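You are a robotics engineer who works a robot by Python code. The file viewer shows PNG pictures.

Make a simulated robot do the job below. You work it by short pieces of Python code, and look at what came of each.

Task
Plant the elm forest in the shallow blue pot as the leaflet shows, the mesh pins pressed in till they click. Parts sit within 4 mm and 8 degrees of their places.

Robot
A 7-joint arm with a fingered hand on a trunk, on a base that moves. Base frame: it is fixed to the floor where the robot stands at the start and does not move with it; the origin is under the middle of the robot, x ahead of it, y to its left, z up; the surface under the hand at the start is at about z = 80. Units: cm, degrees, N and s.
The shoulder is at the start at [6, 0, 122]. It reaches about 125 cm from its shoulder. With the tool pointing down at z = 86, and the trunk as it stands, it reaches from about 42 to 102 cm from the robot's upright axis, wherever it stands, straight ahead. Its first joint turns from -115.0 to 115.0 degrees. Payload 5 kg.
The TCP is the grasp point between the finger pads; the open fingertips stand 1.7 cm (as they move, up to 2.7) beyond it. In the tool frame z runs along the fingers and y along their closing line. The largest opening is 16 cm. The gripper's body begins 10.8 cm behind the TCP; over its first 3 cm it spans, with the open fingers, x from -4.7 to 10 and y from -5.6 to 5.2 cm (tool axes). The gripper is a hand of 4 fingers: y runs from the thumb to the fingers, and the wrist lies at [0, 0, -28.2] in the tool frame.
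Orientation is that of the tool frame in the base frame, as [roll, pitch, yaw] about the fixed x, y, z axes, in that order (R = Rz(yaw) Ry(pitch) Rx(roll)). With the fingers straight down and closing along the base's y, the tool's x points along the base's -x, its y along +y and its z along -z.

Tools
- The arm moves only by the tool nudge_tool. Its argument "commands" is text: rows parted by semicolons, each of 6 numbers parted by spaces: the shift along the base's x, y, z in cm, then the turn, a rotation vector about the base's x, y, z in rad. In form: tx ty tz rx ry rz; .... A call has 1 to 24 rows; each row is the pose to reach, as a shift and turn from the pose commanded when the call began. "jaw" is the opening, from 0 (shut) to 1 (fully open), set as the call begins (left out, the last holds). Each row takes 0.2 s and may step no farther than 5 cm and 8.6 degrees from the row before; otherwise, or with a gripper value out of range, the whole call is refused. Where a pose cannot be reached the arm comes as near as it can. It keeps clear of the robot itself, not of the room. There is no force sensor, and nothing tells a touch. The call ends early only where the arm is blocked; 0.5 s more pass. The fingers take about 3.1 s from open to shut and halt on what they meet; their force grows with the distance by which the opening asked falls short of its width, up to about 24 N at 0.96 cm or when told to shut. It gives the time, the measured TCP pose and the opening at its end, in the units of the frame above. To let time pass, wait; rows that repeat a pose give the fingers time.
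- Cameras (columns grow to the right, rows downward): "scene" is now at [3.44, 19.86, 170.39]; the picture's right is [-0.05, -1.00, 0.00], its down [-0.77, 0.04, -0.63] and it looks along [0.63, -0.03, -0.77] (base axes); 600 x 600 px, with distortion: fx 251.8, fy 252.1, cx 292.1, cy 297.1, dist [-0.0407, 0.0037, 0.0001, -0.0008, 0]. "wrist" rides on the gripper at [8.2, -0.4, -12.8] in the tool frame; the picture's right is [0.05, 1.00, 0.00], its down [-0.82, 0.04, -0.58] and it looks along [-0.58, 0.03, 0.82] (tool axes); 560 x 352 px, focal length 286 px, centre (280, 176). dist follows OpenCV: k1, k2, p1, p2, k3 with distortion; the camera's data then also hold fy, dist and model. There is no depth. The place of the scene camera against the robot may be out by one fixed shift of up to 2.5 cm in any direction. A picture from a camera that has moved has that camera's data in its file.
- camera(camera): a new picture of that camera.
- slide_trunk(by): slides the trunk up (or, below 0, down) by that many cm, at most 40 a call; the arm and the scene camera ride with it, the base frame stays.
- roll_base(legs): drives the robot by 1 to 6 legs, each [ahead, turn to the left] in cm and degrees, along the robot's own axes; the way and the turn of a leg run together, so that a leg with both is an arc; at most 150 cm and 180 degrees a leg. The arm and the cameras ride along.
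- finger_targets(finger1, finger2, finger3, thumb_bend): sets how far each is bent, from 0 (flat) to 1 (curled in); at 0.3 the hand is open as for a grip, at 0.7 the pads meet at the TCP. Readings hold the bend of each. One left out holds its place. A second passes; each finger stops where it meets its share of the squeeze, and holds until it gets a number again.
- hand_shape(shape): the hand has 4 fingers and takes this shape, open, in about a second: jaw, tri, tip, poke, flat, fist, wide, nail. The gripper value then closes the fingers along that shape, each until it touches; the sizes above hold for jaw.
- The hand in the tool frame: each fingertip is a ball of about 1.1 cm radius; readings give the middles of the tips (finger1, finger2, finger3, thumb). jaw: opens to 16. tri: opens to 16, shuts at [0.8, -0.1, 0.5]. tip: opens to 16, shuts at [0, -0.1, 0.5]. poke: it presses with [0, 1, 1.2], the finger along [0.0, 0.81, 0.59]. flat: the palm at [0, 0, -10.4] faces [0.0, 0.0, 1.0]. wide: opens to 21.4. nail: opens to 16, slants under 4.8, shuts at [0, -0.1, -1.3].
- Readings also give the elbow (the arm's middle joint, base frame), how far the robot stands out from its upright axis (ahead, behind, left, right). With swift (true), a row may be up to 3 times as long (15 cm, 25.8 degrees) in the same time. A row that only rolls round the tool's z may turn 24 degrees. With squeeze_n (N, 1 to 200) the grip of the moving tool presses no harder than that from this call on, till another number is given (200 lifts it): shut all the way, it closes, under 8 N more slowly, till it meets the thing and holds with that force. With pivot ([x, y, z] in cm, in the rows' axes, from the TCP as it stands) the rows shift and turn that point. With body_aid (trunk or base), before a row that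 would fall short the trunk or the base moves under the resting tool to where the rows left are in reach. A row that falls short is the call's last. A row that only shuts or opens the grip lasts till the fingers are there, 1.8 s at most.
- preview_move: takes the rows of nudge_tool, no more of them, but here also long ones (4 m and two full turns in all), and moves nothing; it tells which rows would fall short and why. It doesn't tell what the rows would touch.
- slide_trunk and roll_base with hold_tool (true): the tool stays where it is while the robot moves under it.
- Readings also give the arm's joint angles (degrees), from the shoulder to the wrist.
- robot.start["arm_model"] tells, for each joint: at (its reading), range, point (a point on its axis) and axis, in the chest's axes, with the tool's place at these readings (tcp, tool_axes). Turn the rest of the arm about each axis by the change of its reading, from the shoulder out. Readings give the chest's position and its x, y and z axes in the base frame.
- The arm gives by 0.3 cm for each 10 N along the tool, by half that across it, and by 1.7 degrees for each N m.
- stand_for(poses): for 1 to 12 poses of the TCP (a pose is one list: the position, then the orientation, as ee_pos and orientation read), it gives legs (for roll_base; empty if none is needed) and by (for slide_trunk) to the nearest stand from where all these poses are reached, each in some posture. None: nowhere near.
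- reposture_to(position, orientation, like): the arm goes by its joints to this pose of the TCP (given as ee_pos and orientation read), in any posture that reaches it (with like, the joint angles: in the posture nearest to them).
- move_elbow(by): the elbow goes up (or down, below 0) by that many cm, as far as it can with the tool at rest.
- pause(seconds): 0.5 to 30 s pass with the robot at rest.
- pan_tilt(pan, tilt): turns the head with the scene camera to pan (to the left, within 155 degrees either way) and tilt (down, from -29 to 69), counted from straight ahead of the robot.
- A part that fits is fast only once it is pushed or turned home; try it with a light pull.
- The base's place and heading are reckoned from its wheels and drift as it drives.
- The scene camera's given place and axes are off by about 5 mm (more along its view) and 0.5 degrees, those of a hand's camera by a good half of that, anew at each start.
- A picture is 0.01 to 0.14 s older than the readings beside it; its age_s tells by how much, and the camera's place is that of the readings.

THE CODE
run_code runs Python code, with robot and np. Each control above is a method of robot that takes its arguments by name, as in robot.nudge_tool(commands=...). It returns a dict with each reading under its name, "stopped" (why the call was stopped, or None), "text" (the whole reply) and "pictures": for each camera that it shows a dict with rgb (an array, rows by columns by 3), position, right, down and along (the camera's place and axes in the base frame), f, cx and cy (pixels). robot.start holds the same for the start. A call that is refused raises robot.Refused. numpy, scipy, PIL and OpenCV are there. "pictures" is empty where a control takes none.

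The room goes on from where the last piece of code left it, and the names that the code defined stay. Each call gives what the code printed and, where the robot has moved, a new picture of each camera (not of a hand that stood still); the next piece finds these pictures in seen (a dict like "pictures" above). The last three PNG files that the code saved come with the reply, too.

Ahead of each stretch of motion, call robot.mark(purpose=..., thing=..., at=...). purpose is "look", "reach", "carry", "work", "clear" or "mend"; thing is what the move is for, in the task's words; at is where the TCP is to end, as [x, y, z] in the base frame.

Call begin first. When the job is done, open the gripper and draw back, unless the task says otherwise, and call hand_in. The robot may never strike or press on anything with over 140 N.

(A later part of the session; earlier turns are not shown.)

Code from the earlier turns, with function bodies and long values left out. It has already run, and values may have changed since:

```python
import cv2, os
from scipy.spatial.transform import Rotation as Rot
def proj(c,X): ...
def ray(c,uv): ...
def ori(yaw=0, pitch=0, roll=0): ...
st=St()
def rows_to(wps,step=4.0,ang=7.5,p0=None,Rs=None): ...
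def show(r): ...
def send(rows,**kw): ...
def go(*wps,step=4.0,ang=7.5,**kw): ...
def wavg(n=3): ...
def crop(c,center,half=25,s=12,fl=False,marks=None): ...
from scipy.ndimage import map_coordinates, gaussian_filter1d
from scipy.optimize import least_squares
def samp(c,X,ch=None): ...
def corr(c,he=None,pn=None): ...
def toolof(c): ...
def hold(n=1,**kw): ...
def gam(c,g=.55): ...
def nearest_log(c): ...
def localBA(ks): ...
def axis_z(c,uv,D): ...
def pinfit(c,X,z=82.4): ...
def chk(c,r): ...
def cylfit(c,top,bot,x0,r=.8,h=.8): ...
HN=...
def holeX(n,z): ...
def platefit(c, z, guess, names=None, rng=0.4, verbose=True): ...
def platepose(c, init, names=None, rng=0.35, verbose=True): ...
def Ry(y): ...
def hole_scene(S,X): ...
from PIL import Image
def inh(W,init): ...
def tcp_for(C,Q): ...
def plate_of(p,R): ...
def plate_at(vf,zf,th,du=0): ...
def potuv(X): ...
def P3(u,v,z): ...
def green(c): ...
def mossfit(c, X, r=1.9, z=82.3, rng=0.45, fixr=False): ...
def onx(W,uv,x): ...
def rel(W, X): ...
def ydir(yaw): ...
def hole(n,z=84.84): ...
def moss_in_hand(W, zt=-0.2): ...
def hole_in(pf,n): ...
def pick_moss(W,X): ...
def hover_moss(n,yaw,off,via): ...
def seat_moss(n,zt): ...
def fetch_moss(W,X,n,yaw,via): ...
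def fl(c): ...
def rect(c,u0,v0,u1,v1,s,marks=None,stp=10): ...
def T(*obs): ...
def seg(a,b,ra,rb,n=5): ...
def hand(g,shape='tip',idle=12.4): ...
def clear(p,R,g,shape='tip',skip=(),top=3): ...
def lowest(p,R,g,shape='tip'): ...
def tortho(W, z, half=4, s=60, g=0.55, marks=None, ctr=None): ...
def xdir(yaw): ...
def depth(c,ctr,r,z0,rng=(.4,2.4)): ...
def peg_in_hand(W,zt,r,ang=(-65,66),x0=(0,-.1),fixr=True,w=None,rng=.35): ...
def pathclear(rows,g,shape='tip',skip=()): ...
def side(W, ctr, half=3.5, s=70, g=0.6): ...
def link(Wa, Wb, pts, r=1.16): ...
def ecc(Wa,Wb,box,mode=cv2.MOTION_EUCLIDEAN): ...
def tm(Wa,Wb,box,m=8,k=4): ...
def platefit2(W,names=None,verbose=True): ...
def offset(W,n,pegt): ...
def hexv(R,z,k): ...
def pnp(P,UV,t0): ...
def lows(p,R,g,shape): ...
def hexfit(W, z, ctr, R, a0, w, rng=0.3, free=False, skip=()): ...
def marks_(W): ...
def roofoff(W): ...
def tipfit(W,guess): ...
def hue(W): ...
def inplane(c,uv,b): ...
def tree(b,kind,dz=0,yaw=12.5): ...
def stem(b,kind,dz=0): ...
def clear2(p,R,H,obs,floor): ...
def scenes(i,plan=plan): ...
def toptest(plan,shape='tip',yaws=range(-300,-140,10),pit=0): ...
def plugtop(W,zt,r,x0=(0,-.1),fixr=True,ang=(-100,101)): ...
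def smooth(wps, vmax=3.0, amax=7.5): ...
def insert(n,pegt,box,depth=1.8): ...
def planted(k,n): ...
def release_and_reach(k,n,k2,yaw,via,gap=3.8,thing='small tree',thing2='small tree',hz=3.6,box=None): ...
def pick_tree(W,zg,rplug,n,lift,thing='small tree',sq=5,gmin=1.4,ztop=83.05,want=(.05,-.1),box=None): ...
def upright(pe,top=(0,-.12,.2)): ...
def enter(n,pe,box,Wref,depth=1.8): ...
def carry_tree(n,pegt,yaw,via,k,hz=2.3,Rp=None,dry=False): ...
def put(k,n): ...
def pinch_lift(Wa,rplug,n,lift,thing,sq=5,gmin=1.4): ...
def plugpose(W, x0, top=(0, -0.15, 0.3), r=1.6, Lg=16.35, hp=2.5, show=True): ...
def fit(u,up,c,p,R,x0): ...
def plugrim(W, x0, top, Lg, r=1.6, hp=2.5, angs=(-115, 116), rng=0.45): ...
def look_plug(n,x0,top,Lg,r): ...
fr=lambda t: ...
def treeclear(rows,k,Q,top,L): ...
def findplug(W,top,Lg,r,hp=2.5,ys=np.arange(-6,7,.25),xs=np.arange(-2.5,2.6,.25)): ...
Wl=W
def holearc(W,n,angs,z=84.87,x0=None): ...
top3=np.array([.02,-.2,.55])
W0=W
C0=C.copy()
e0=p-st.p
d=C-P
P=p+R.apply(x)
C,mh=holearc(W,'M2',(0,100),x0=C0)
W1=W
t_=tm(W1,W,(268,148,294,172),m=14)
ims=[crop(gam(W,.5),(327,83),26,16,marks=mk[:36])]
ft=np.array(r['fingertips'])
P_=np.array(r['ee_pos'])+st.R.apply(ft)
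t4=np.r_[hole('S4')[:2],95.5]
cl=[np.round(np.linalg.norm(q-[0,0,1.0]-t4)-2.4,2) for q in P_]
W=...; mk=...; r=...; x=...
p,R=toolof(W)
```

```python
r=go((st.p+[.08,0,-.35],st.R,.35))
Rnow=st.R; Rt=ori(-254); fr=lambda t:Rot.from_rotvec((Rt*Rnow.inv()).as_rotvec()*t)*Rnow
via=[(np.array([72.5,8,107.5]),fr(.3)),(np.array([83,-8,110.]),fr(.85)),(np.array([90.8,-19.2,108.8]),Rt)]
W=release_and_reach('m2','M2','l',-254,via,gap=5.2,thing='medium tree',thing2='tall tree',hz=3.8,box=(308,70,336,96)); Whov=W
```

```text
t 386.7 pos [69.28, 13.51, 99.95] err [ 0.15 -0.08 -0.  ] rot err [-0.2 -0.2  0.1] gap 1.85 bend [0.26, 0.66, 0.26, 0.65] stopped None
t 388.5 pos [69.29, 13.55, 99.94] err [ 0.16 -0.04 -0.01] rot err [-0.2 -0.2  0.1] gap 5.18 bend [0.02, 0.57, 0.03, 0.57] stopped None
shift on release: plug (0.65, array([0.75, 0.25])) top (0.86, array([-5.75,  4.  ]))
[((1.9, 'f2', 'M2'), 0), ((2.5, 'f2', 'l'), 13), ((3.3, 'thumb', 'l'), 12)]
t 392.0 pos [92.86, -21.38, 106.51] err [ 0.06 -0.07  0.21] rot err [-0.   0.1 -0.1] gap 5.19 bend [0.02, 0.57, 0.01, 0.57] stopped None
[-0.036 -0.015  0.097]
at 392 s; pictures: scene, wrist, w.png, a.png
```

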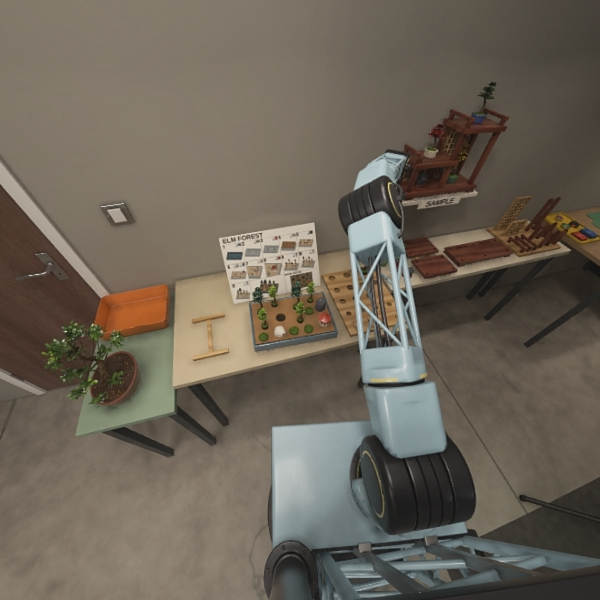

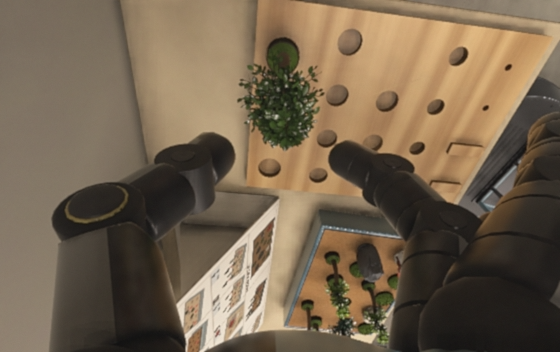

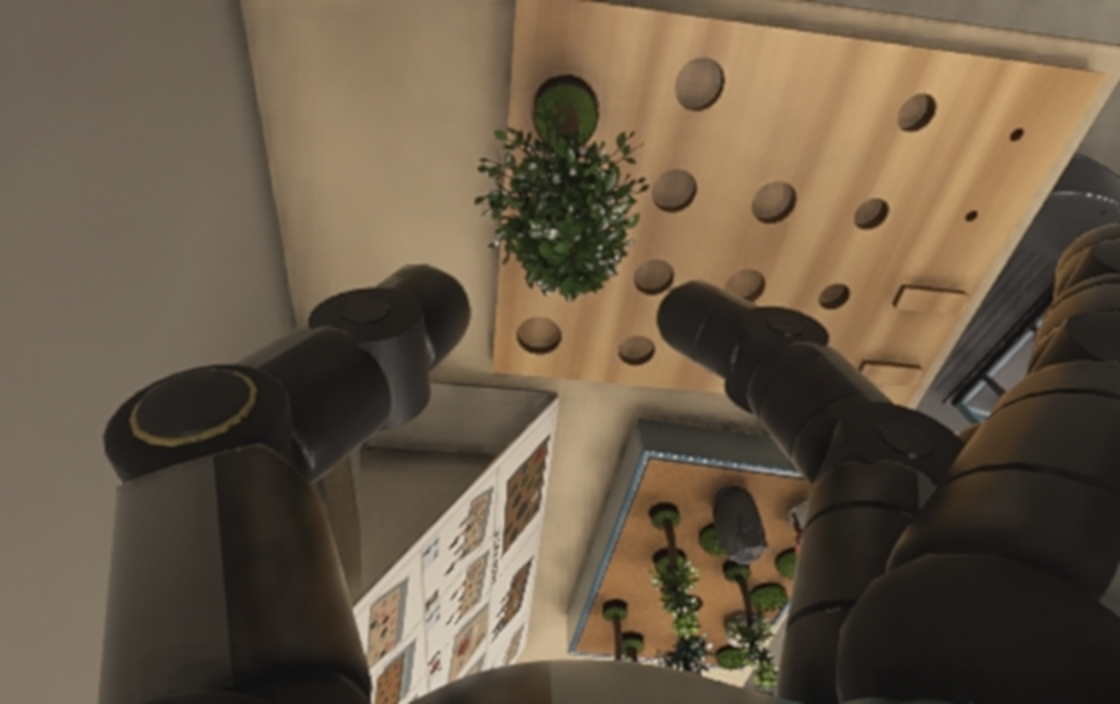

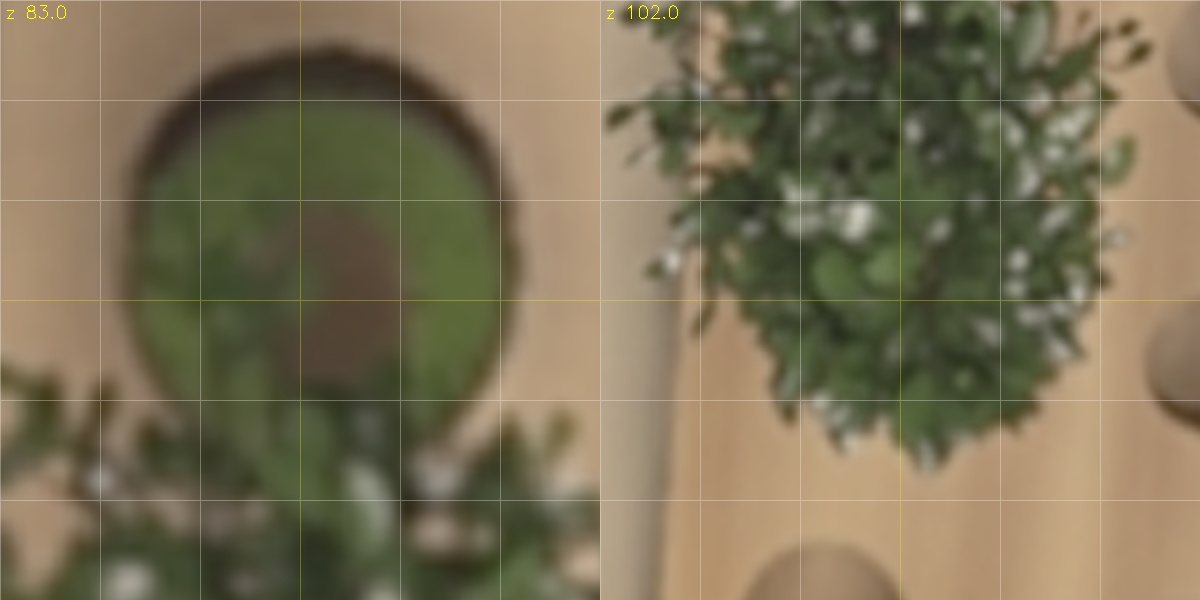

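```python
p,R=toolof(W); print(plugtop(W,p[2]-83.05,1.87,x0=(.25,.2),fixr=False))
a=plugtop(W,p[2]-83.05,1.87,x0=(.25,.2))
tgt=st.p+R.apply([a[0]-.1,a[1]+.12,0])+.3*np.r_[(p-st.p)[:2],0]; tgt[2]=101.6
r=go((tgt,st.R,1.3)); Wa=wavg(5); a=plugtop(Wa,toolof(Wa)[0][2]-83.05,1.87)
Image.fromarray(np.hstack([crop(gam(Whov,.55),(282,110),50,9),crop(gam(Wa,.55),(282,145),50,9)])).save('b.png')
```

```text
peg in tool [0.25 0.05 1.83] res 0.035
[ 0.245  0.054 23.347]
peg in tool [0.19 0.04 1.87] res 0.054
t 393.2 pos [92.73, -21.46, 101.53] err [ 0.07 -0.02 -0.07] rot err [-0.   0.  -0.1] gap 5.19 bend [0.02, 0.57, 0.01, 0.57] stopped None
peg in tool [0.16 0.   1.87] res 0.04
at 393 s; pictures: scene, wrist, b.png
```

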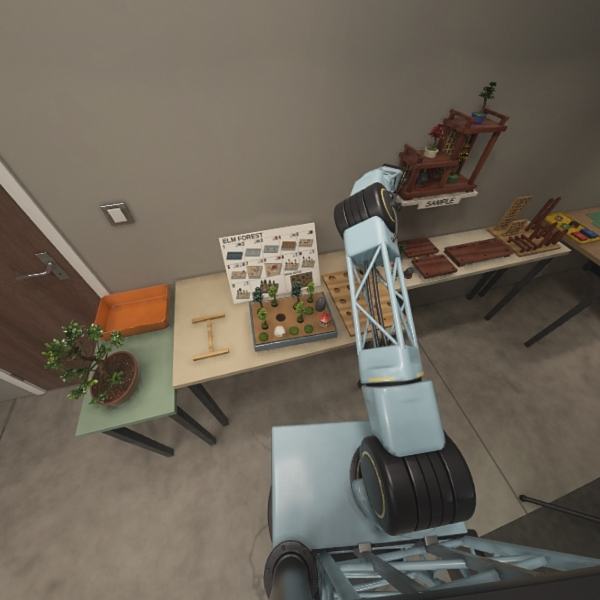

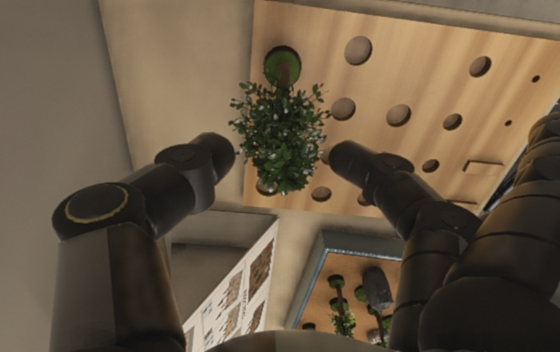

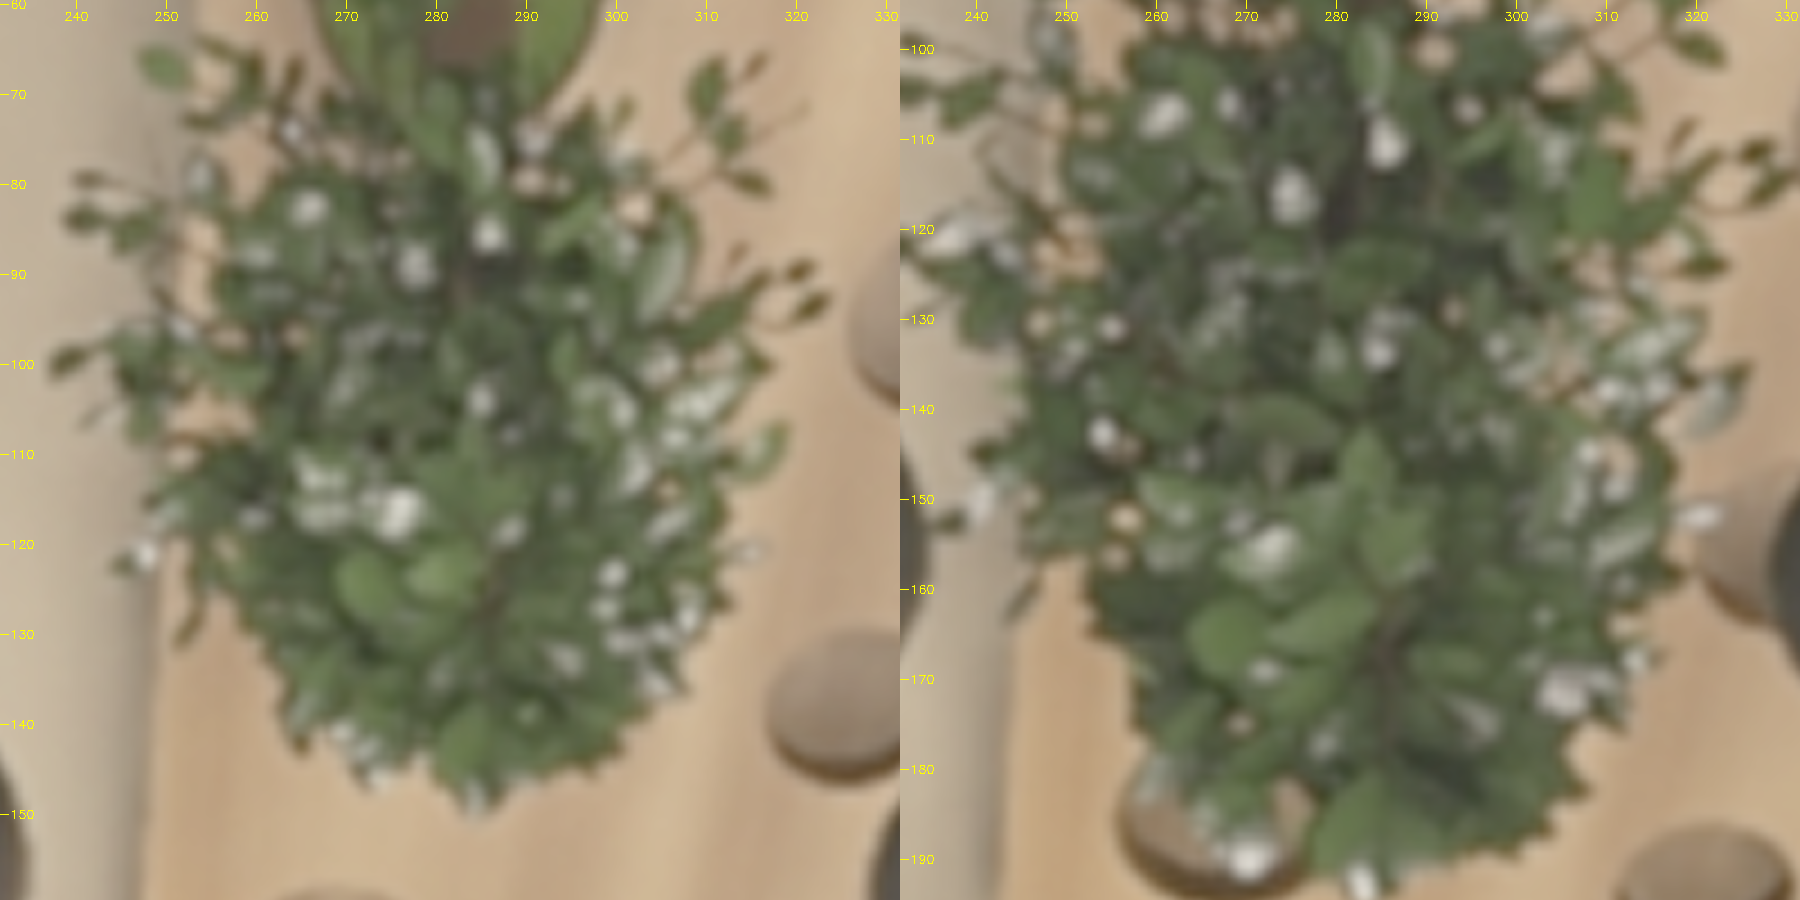

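```python
ca,ch=corr(Wa),corr(Whov); pa,Ra=toolof(Wa)
us,vs=np.meshgrid(np.arange(236,328,.5),np.arange(110,200,.5)); D=ray(ca,np.c_[us.ravel(),vs.ravel()])
ga=cv2.remap(ca['rgb'].astype(np.float32).mean(2),us.astype(np.float32),vs.astype(np.float32),cv2.INTER_CUBIC); gh=ch['rgb'].astype(np.float32).mean(2)
ga=np.log(cv2.GaussianBlur(ga,(0,0),1.)+10); zs=np.arange(94,104.6,.1); sc=[]; B=lambda a:cv2.GaussianBlur(a,(0,0),5)
for z in zs:
    X_=ca['position']+D*((z-ca['position'][2])/D[:,2])[:,None]; uv=proj(ch,X_).reshape(*us.shape,2).astype(np.float32)
    b=np.log(np.maximum(cv2.remap(gh,uv[...,0],uv[...,1],cv2.INTER_CUBIC),0)+10)
    sc.append((B(ga*b)-B(ga)*B(b))/np.sqrt(np.maximum((B(ga*ga)-B(ga)**2)*(B(b*b)-B(b)**2),1e-8)))
sc=np.array(sc); zb=zs[sc.argmax(0)]; ok=(sc.max(0)>.85)&(zb>94.2)&(zb<104.4)
X_=ca['position']+D*((zb.ravel()-ca['position'][2])/D[:,2])[:,None]; Y=Ra.inv().apply(X_-pa)[ok.ravel()]
im=np.full((800,1600,3),255,np.uint8)
for j,ax in enumerate((1,0)):
    for g_ in range(-4,5):
        cv2.line(im,(j*800+400+g_*90,0),(j*800+400+g_*90,800),(200,200,200) if g_ else (0,0,0),1)
    for g_ in range(-3,6): cv2.line(im,(0,280+g_*90),(1600,280+g_*90),(200,200,200) if g_ else (0,0,0),1)
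    for q in Y: cv2.circle(im,(int(j*800+400+q[ax]*90),int(280+q[2]*90)),1,(0,110,0),-1)
cv2.circle(im,(400+int(2.4*90),280+int(.58*90)),99,(255,0,0),1); cv2.circle(im,(400-int(2.7*90),280+int(.42*90)),115,(255,0,0),1)
Image.fromarray(im).save('a.png'); print(pa)
```

```text
[ 92.616 -21.447 101.535]
at 393 s; pictures: a.png
```

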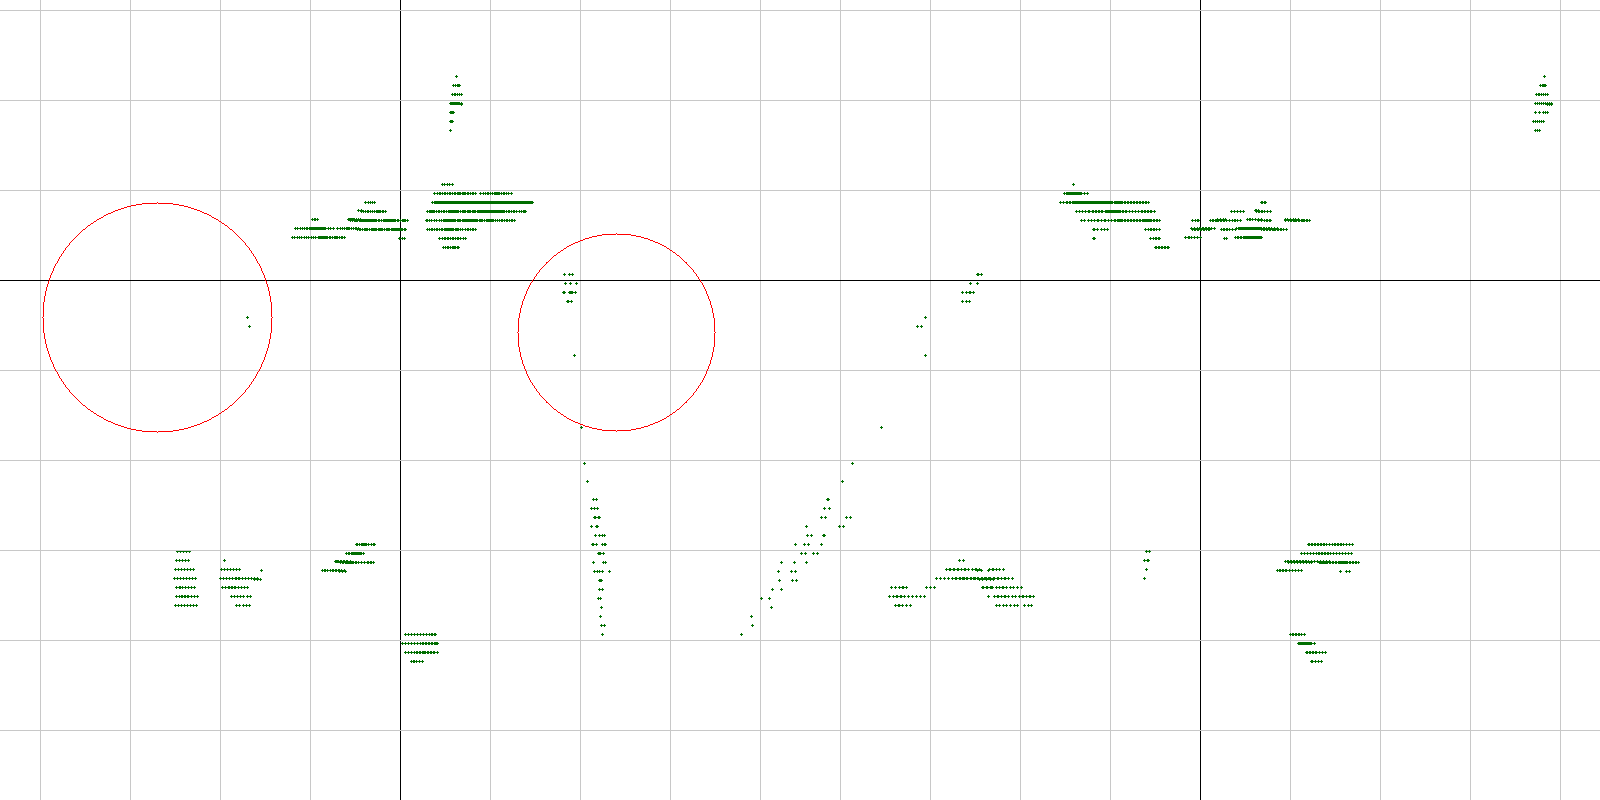

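```python
r=hold(1,jaw=0,squeeze_n=5); Wb=wavg(4); zb=(toolof(Wb)[0][2]+r['ee_pos'][2])/2-80.55
print('top moved',tm(Wa,Wb,(268,156,298,186),m=16),'plug',tm(Wa,Wb,(266,48,298,76)),'plug end',zb, r['fingertips'])
Image.fromarray(np.hstack([crop(gam(w,.6),(282,122),82,5) for w in (Wa,Wb)])).save('a.png')
```

```text
t 394.9 pos [92.65, -21.41, 101.5] err [-0.01  0.03 -0.1 ] rot err [-0.1 -0.  -0.1] gap 0.99 bend [0.02, 0.67, 0.01, 0.67] stopped None
top moved (0.22, array([ 16., -16.])) plug (0.88, array([ 0.  , -0.25])) plug end 21.02210960822174 [[2.98, 12.36, -1.55], [-0.06, 1.61, 0.72], [-2.97, 12.52, -1.44], [-0.05, -1.83, 0.41]]
at 395 s; pictures: scene, wrist, a.png
```

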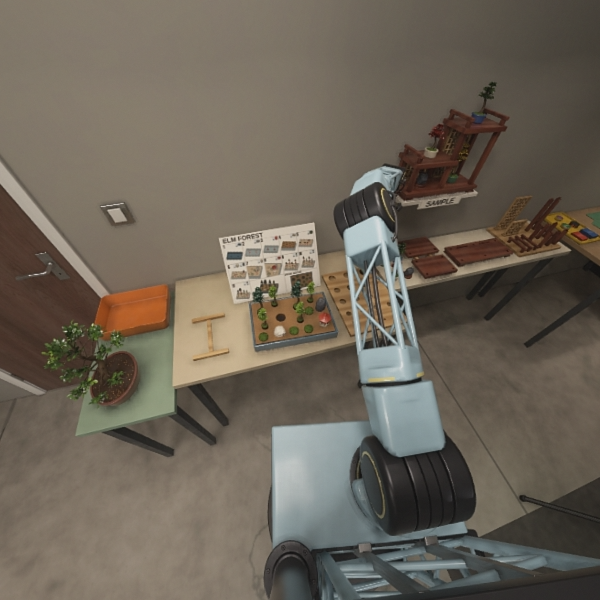

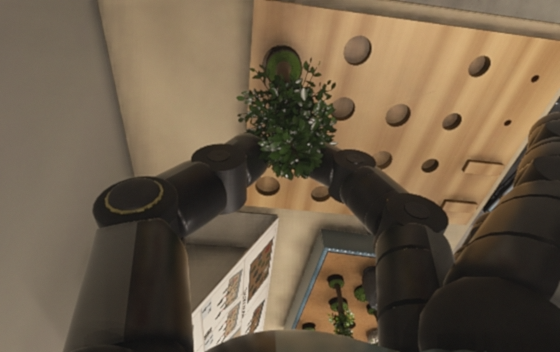

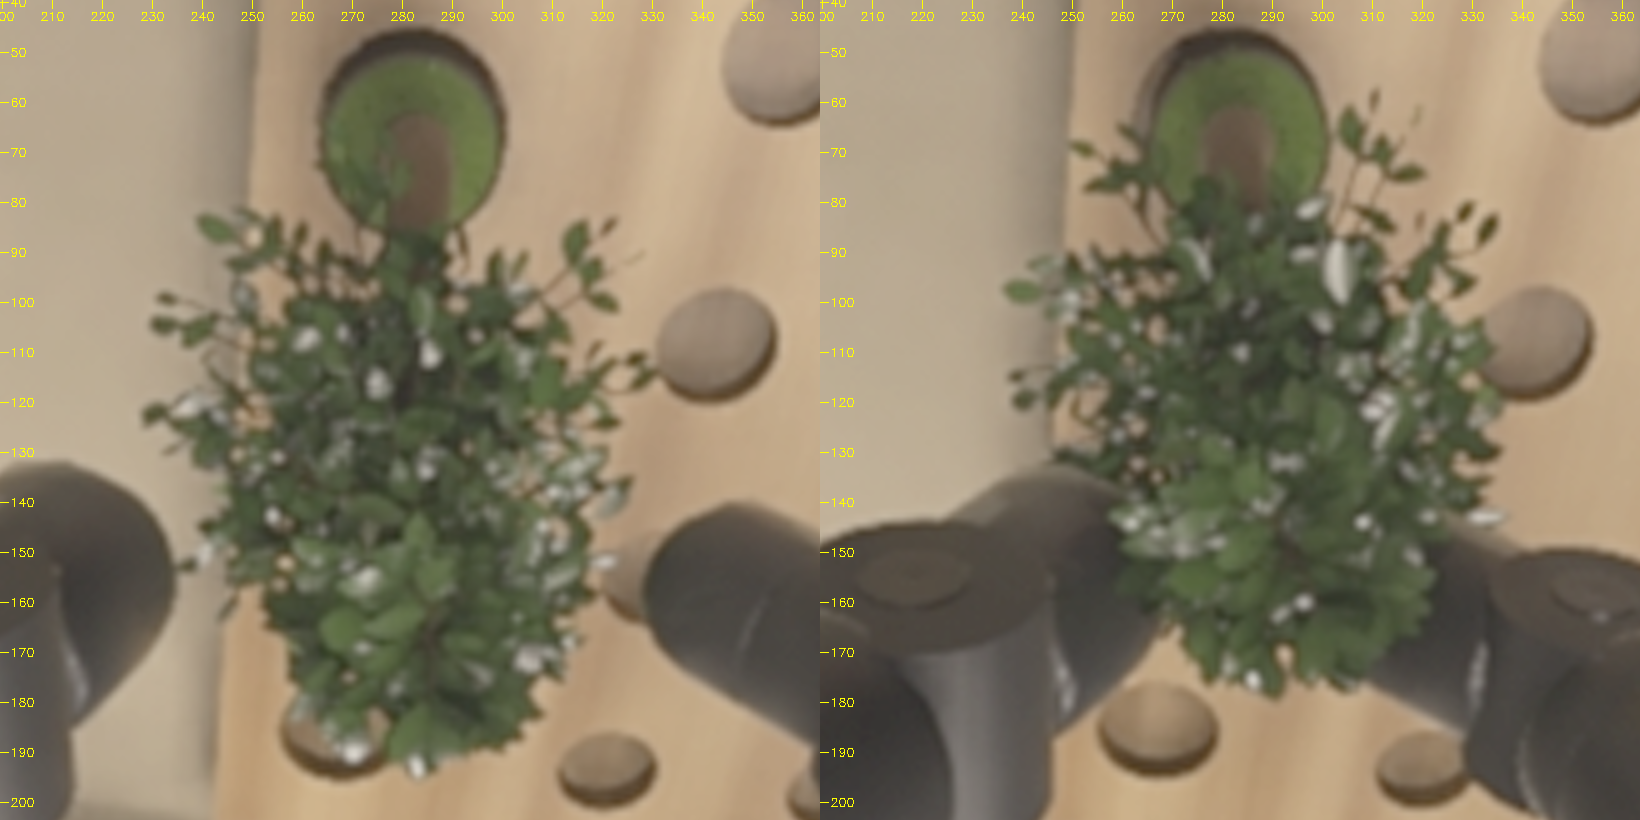

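```python
rr=robot.camera(camera='wrist'); print({k:rr[k] for k in rr if k in ('time','finger_gap','bend','fingertips',"joints allow a turn about the tool's z of",'joint angles','elbow')})
Wn=wavg(6); print(tm(Wb,Wn,(274,136,310,170),m=10))
Image.fromarray(np.hstack([crop(gam(w,.5),(286,122),76,6) for w in (Wa,Wn)])).save('a.png')
```

```text
{}
(1.0, array([0., 0.]))
at 395 s; pictures: a.png
```

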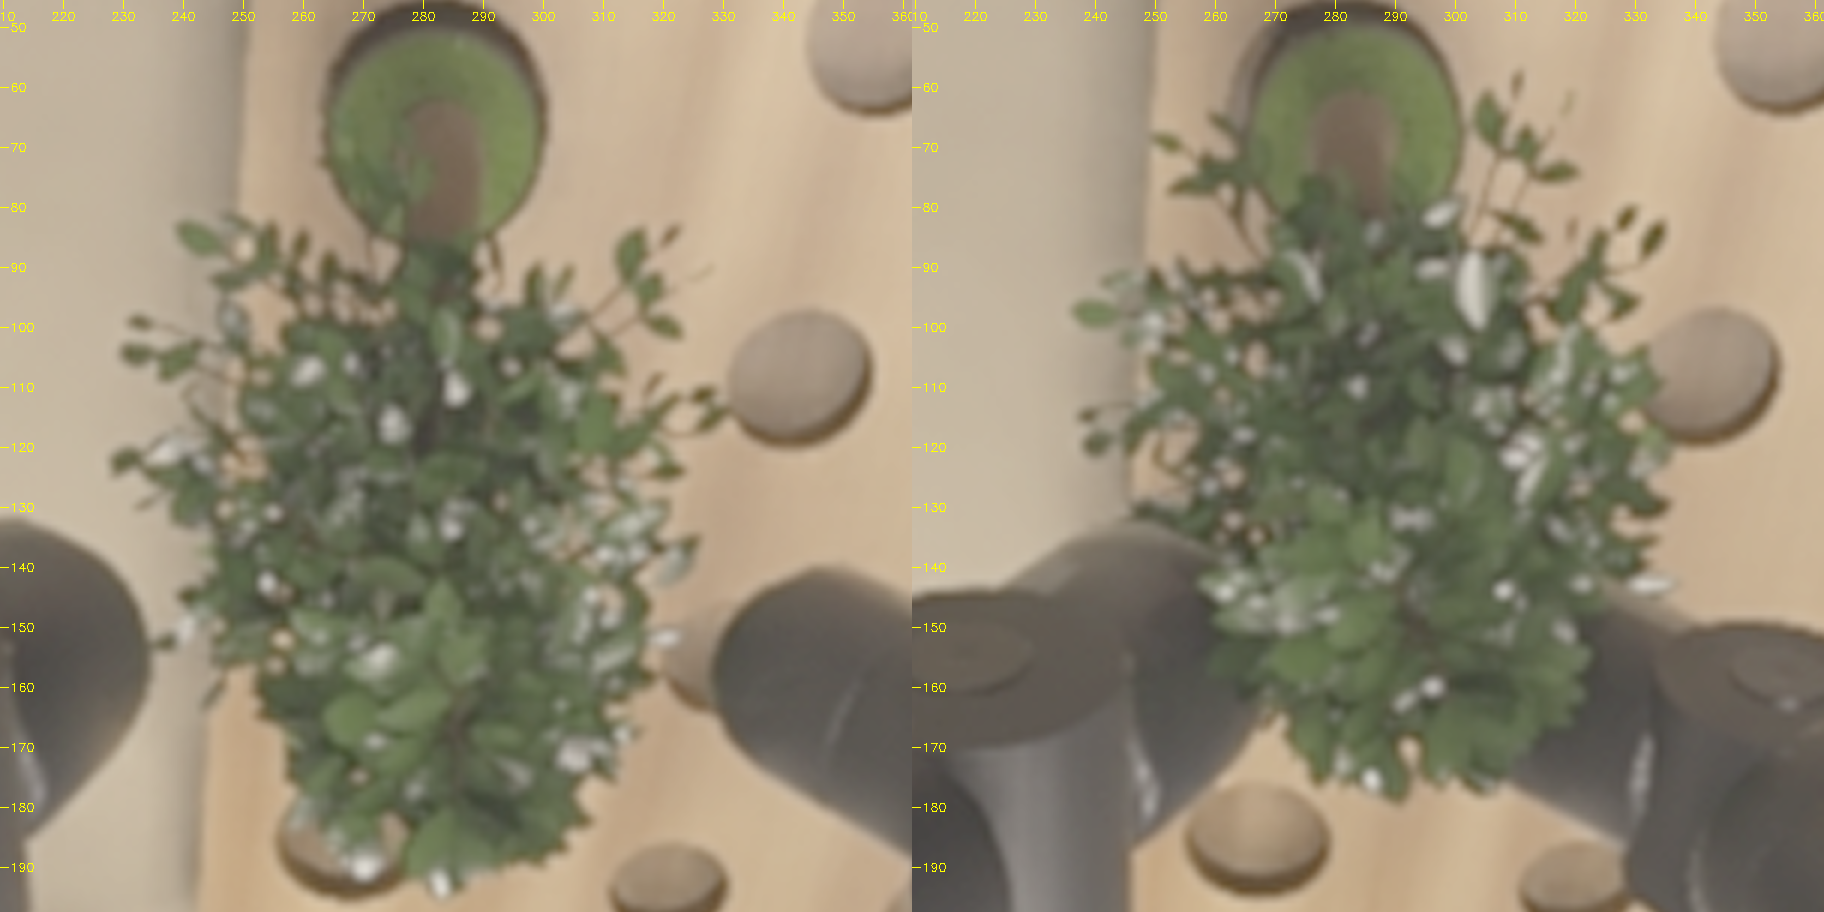

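```python
seen_=set()
for p_,R_,r_ in st.log:
    if r_.get('shape')=='nail':
        g_=round(r_['finger_gap'],1)
        if g_ not in seen_: seen_.add(g_); print(g_,r_['bend'],np.round(r_['fingertips'],2).tolist())
for yaw in (-270,-255,-240):
    print(yaw,clear(np.r_[hole('L')[:2],101.4],ori(yaw),.8,'nail',skip=('l',)),clear(np.r_[hole('L')[:2],101.4],ori(yaw),4.4,'nail',skip=('l',)))
```

```text
16.0 [0.02, 0.3, 0.02, 0.3] [[3.04, 12.22, -1.31], [0.02, 9.04, 0.62], [-3.02, 12.3, -1.28], [0.09, -9.25, 0.41]]
6.5 [0.04, 0.58, 0.04, 0.5] [[3.04, 12.02, -1.03], [0.02, 3.62, -0.03], [-2.99, 12.02, -1.19], [-0.01, -4.32, 0.0]]
6.6 [0.02, 0.56, 0.02, 0.5] [[3.01, 12.41, -1.54], [-0.01, 4.11, -0.09], [-3.0, 12.51, -1.52], [-0.04, -4.84, 0.26]]
5.2 [0.04, 0.61, 0.04, 0.46] [[3.01, 12.13, -1.06], [-0.1, 3.53, -0.93], [-2.98, 12.19, -1.11], [0.08, -3.82, -0.96]]
5.1 [0.06, 0.6, 0.07, 0.43] [[3.01, 11.77, -0.88], [0.04, 3.74, -0.87], [-3.07, 11.55, -0.8], [0.04, -3.81, -1.17]]
4.7 [0.15, 0.64, 0.14, 0.46] [[3.02, 10.68, -0.11], [0.04, 3.18, -1.26], [-3.0, 11.09, -0.39], [0.01, -3.58, -1.33]]
4.6 [0.17, 0.63, 0.21, 0.46] [[3.03, 10.56, 0.09], [0.0, 3.31, -1.19], [-3.09, 10.15, 0.21], [0.01, -3.58, -1.33]]
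4.9 [0.09, 0.62, 0.04, 0.5] [[2.96, 11.56, -0.62], [0.05, 3.46, -1.12], [-3.01, 12.23, -1.24], [-0.01, -3.73, -1.11]]
5.3 [0.02, 0.59, 0.03, 0.42] [[2.93, 12.3, -1.33], [0.04, 3.78, -0.66], [-3.06, 12.16, -1.17], [-0.03, -3.91, -1.02]]
2.5 [0.01, 0.69, 0.01, 0.54] [[2.99, 12.46, -1.49], [-0.01, 2.25, -1.18], [-2.99, 12.56, -1.49], [0.03, -2.56, -1.34]]
1.0 [0.22, 0.73, 0.21, 0.58] [[2.96, 10.14, 0.11], [-0.04, 1.45, -1.17], [-3.03, 10.25, 0.14], [0.03, -1.89, -1.34]]
2.3 [0.03, 0.7, 0.04, 0.54] [[3.02, 12.32, -1.31], [0.05, 2.21, -1.17], [-3.05, 12.16, -1.2], [0.0, -2.47, -1.43]]
0.0 [0.21, 0.76, 0.18, 0.87] [[3.02, 10.26, 0.19], [0.0, 0.59, -1.34], [-2.99, 10.36, 0.16], [0.07, -0.99, -1.67]]
1.2 [0.14, 0.72, 0.13, 0.58] [[2.98, 11.05, -0.39], [-0.02, 1.63, -1.2], [-2.98, 10.94, -0.24], [-0.01, -1.9, -1.39]]
0.7 [0.15, 0.74, 0.11, 0.87] [[2.98, 10.97, -0.35], [-0.03, 1.09, -1.32], [-2.97, 11.23, -0.32], [-0.04, -1.64, -1.54]]
2.4 [0.02, 0.69, 0.05, 0.53] [[2.96, 12.38, -1.53], [-0.03, 2.31, -1.09], [-2.91, 11.96, -0.99], [0.01, -2.58, -1.38]]
1.1 [0.1, 0.73, 0.11, 0.57] [[3.0, 11.51, -0.82], [0.04, 1.38, -1.15], [-3.01, 11.37, -0.59], [-0.05, -2.02, -1.45]]
1.4 [0.0, 0.73, 0.18, 0.55] [[2.95, 12.61, -1.6], [0.0, 1.54, -1.31], [-3.05, 10.41, 0.04], [0.0, -2.22, -1.46]]
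0.5 [0.09, 0.74, 0.1, 0.59] [[3.03, 11.64, -0.82], [-0.03, 1.11, -1.24], [-3.0, 11.54, -0.73], [0.02, -1.64, -1.37]]
6.1 [0.01, 0.52, 0.02, 0.41] [[2.98, 12.54, -1.5], [0.0, 4.63, 0.43], [-2.92, 12.37, -1.47], [0.02, -4.93, 0.33]]
4.8 [0.04, 0.66, 0.03, 0.5] [[3.11, 12.29, -1.37], [-0.01, 2.92, -1.36], [-2.96, 12.24, -1.25], [0.07, -3.57, -0.83]]
3.1 [0.13, 0.69, 0.13, 0.52] [[2.91, 11.27, -0.41], [0.0, 2.44, -1.33], [-3.03, 11.19, -0.54], [0.04, -2.93, -1.44]]
3.0 [0.27, 0.68, 0.26, 0.52] [[2.96, 9.49, 0.47], [0.0, 2.41, -1.26], [-3.02, 9.59, 0.33], [-0.04, -2.74, -1.38]]
3.2 [0.11, 0.68, 0.12, 0.52] [[3.08, 11.4, -0.57], [0.01, 2.58, -1.21], [-2.96, 11.13, -0.46], [-0.01, -2.93, -1.37]]
2.9 [0.26, 0.68, 0.25, 0.52] [[3.06, 9.48, 0.47], [0.03, 2.55, -1.21], [-3.05, 9.75, 0.39], [-0.01, -2.93, -1.37]]
2.8 [0.16, 0.68, 0.09, 0.52] [[3.0, 10.99, -0.26], [-0.09, 2.41, -1.14], [-3.08, 11.39, -0.52], [-0.02, -2.87, -1.4]]
6.0 [0.01, 0.57, 0.01, 0.42] [[3.02, 12.44, -1.34], [0.06, 3.96, -0.32], [-2.94, 12.56, -1.43], [-0.05, -4.31, -0.52]]
-270 [(5.4, 'thumb', 'M2'), (5.9, 'idle', 'S3'), (6.2, 'thumb', 'M1')] [(5.2, 'thumb', 'M2'), (5.8, 'thumb', 'S1'), (5.9, 'idle', 'S3')]
-255 [(5.6, 'thumb', 'M1'), (6.1, 'thumb', 'M2'), (6.2, 'thumb', 'S1')] [(5.3, 'thumb', 'M1'), (5.6, 'thumb', 'S1'), (6.0, 'thumb', 'M2')]
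-240 [(4.8, 'thumb', 'M1'), (4.9, 'idle', 'S4'), (6.3, 'thumb', 'S1')] [(4.3, 'thumb', 'M1'), (4.9, 'idle', 'S4'), (5.6, 'thumb', 'S1')]
at 395 s; pictures: none, as the robot has not moved
```

```python
robot.mark(purpose='mend',thing='tall tree',at=[92.7,-21.2,98.9])
r=robot.hand_shape(shape='nail'); show(r); st.last=r
Wo=wavg(6); p,R=toolof(Wo); a=plugtop(Wo,p[2]-83.05,1.87,x0=(.15,.05))
Image.fromarray(np.hstack([crop(gam(w,.5),(284,122),80,6) for w in (Wa,Wo)])).save('a.png')
```

```text
t 395.8 pos [92.63, -21.41, 101.53] err [-0.03  0.03 -0.07] rot err [-0.1 -0.  -0.1] gap 15.97 bend [0.02, 0.32, 0.01, 0.31] stopped None
peg in tool [0.08 0.07 1.87] res 0.044
at 396 s; pictures: scene, wrist, a.png
```

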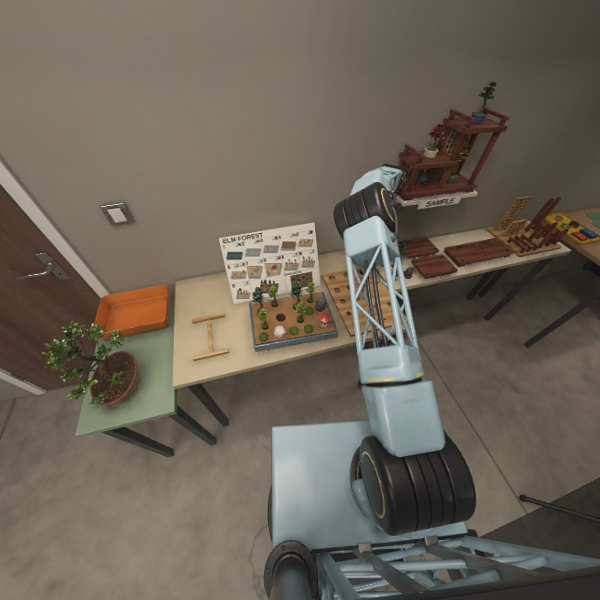

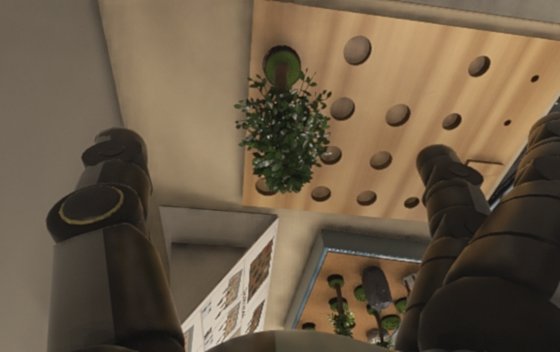

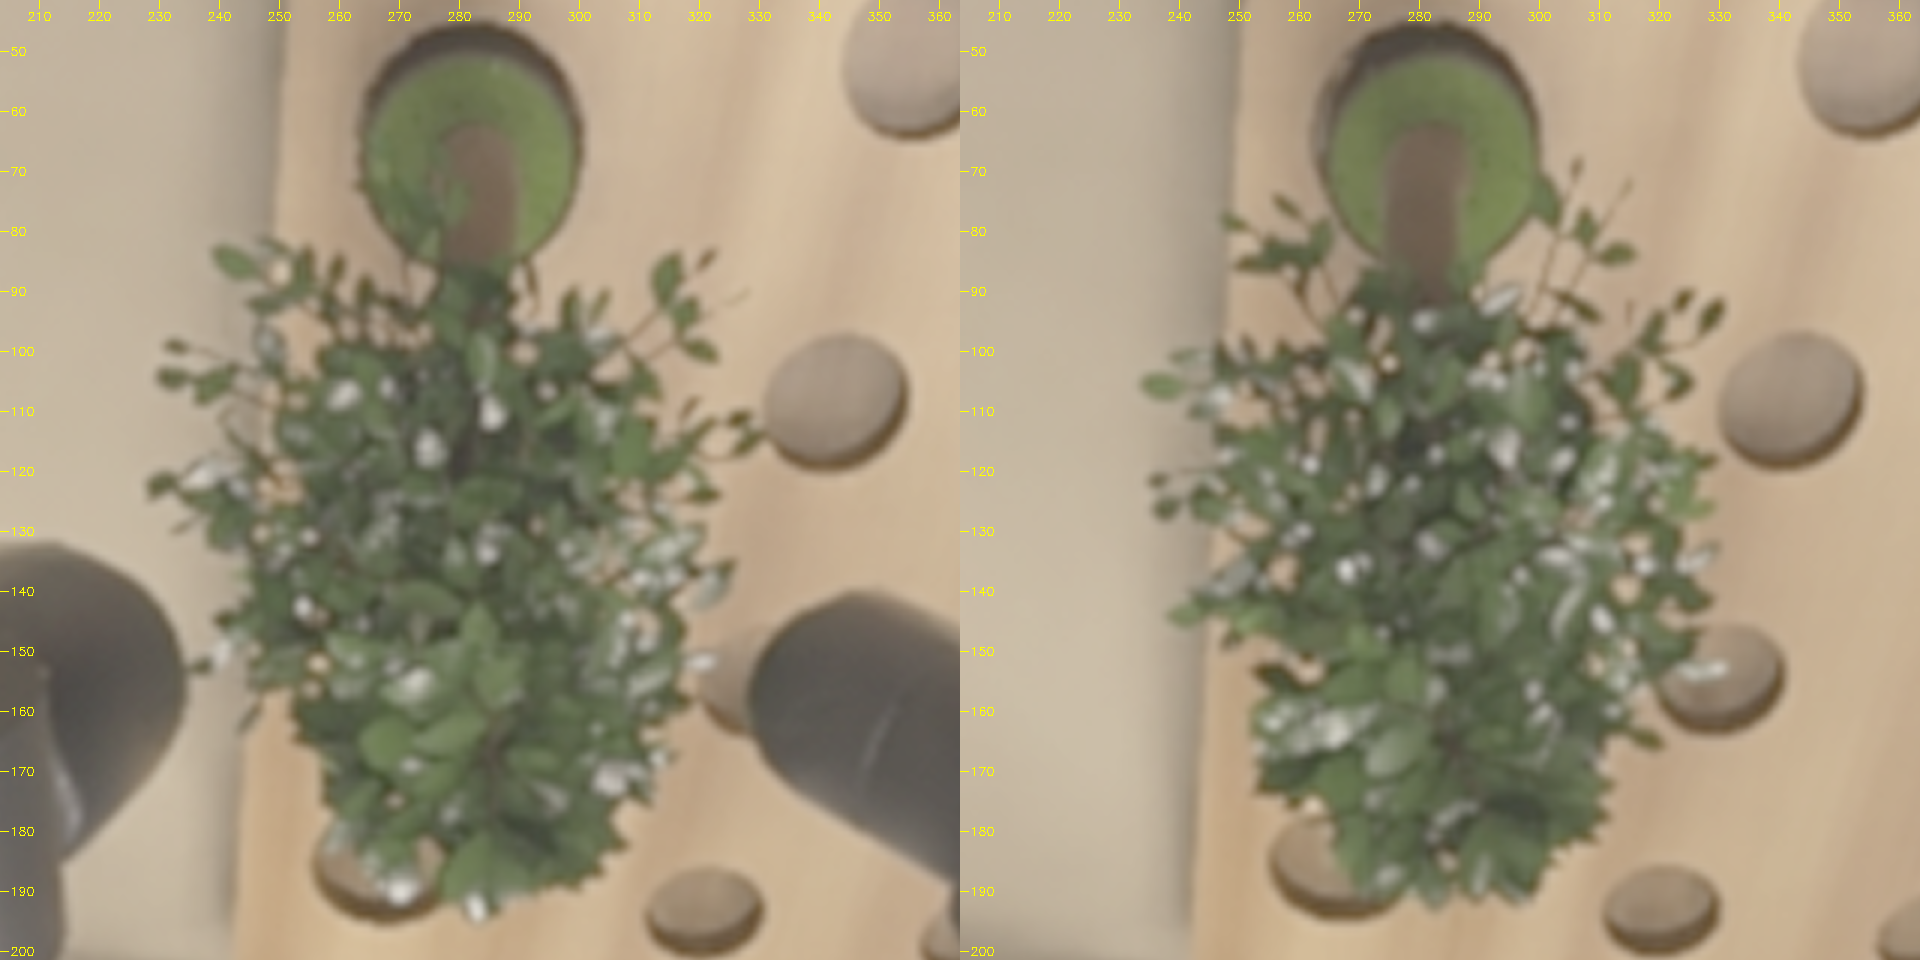

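```python
co=corr(Wo); po,Ro=toolof(Wo); ca=corr(Wa); pa,Ra=toolof(Wa)
axo=po+Ro.apply([.1,.05,po[2]-83.05]); axa=pa+Ra.apply([.16,-.02,pa[2]-83.05])
# matched leaves (before, after)
M_=np.array([(235,262,1160,385),(165,378,1163,508),(175,346,1158,481),(700,350,1612,254),(707,260,1578,168),(740,420,1685,300),(745,455,1713,316),(668,275,1546,198),(702,662,1700,668)],float)
ua=M_[:,:2]/6+[203.5,41.5]; uo=(M_[:,2:]-[960,0])/6+[203.5,41.5]; ua,uo=ua[:-1],uo[:-1]
def f(x):
    X_=x[3:].reshape(-1,3); Q=Rot.from_euler('z',x[0],degrees=True)
    return np.r_[(proj(ca,axa+X_)-ua).ravel(),(proj(co,axo+np.r_[x[1:3],0]+Q.apply(X_))-uo).ravel(),x[1:3]*10]
x0=np.r_[31,0,0,np.concatenate([ca['position']+d*((95-ca['position'][2])/d[2])-axa for d in ray(ca,ua)])]
s=least_squares(f,x0,loss='soft_l1'); spin=s.x[0]; print(s.x[:3].round(2),np.abs(s.fun).max().round(2)); print((s.x[3:].reshape(-1,3)+[0,0,83.05]).round(1))
Q=Rot.from_euler('z',spin,degrees=True); sh=np.r_[s.x[1:3],0]
# level-plane sweep in the tree's own frame
k=np.arange(-4.5,4.5,.03); GX,GY=np.meshgrid(k,k); ya=Ra.apply([0,1,0]); xa=Ra.apply([1,0,0]); B=lambda a:cv2.GaussianBlur(a,(0,0),5.5)
def lay(c,X_): uv=proj(c,X_).astype(np.float32); return np.log(np.maximum(cv2.remap(c['rgb'].astype(np.float32),uv[...,0],uv[...,1],cv2.INTER_CUBIC),0)+12)
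pts=[]; zs=np.arange(95,104,.1); sc=[]
for z in zs:
    X_=GX[...,None]*ya-GY[...,None]*xa; X_[...,2]=z-83.05; a=lay(ca,axa+X_).mean(2); b=lay(co,axo+sh+Q.apply(X_.reshape(-1,3)).reshape(X_.shape)).mean(2); h_=lay(ch,axa+X_).mean(2)
    N=lambda a,b:(B(a*b)-B(a)*B(b))/np.sqrt(np.maximum((B(a*a)-B(a)**2)*(B(b*b)-B(b)**2),1e-7))
    sc.append((N(a,b)+N(a,h_))/2)
sc=np.array(sc); from scipy.ndimage import maximum_filter
iz,iy,ix=np.nonzero((sc>.76)&(sc==maximum_filter(sc,(9,3,3))))
im=np.full((900,1800,3),255,np.uint8)
for j,v in enumerate((k[ix],-k[iy])):
    for g_ in range(-4,5): cv2.line(im,(j*900+450+g_*100,0),(j*900+450+g_*100,900),(200,200,200) if g_ else (0,0,0),1)
    for z in range(95,104): cv2.line(im,(0,(104-z)*100),(1800,(104-z)*100),(200,200,200),1); cv2.putText(im,str(z),(5,(104-z)*100),0,.6,(0,0,0),1)
    for a,z in zip(v,zs[iz]): cv2.circle(im,(int(j*900+450+a*100),int((104-z)*100)),3,(0,110,0),-1)
Image.fromarray(im).save('a.png')
```

```text
[27.45  0.02 -0.03] 0.72
[[ 3.3 -1.  94.9]
 [ 3.8  0.8 94.4]
 [ 3.7  0.4 94.3]
 [-2.3 -1.7 94.6]
 [-2.  -2.6 94.3]
 [-3.1 -1.  94.7]
 [-3.5 -0.5 94.2]
 [-1.6 -2.4 94.5]]
at 396 s; pictures: a.png
```

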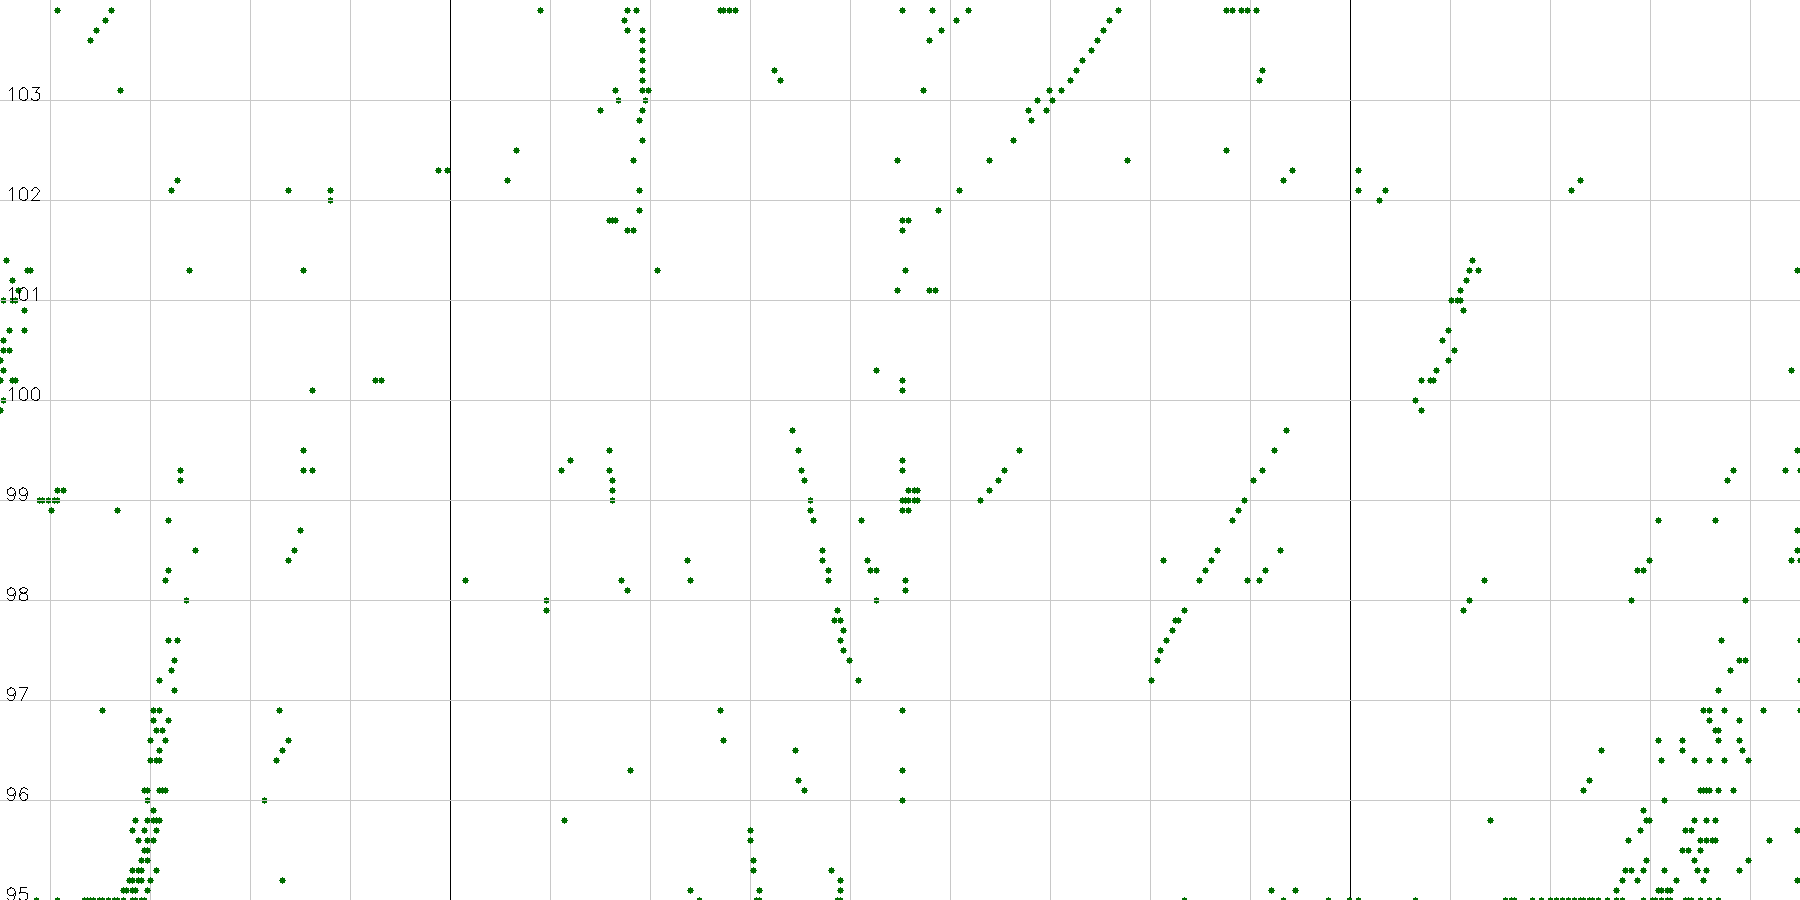

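```python
Rt=ori(-225); tgt=np.r_[axo[:2],0]+Rt.apply([-.3,.2,0]); tgt[2]=98.9; print(tgt)
up=tgt+[0,0,1.9]
rows=rows_to([(up,Rt,.2)],ang=2.5); print(len(rows))
r=send(rows,jaw=4.1/16,squeeze_n=200); st.yaw=-225
print(r['fingertips']); assert r['finger_gap']<4.6 and r['fingertips'][1][2]<-.9
r=go((tgt,Rt,.7)); Wa2=wavg(5); p,R=toolof(Wa2); a=plugtop(Wa2,p[2]-83.05,1.87,x0=(.3,-.2)); print(p,r['fingertips'])
Image.fromarray(crop(gam(Wa2,.55),(282,150),105,5)).save('a.png')
```

```text
[ 92.198 -21.654  98.9  ]
12
t 398.8 pos [92.34, -21.61, 100.85] err [0.14 0.04 0.05] rot err [-0.1  0.2 -0.1] gap 3.93 bend [0.01, 0.64, 0.02, 0.5] stopped None
[[2.95, 12.51, -1.52], [0.02, 3.09, -1.24], [-3.08, 12.23, -1.25], [0.02, -3.42, -1.37]]
t 399.9 pos [92.41, -21.65, 99.09] err [0.21 0.   0.19] rot err [ 0.   0.1 -0.1] gap 4.06 bend [0.01, 0.64, 0.02, 0.5] stopped None
peg in tool [ 0.03 -0.15  1.87] res 0.024
[ 92.213 -21.699  99.236] [[2.95, 12.51, -1.52], [0.02, 3.09, -1.24], [-3.08, 12.23, -1.25], [-0.02, -3.33, -1.37]]
at 400 s; pictures: scene, wrist, a.png
```

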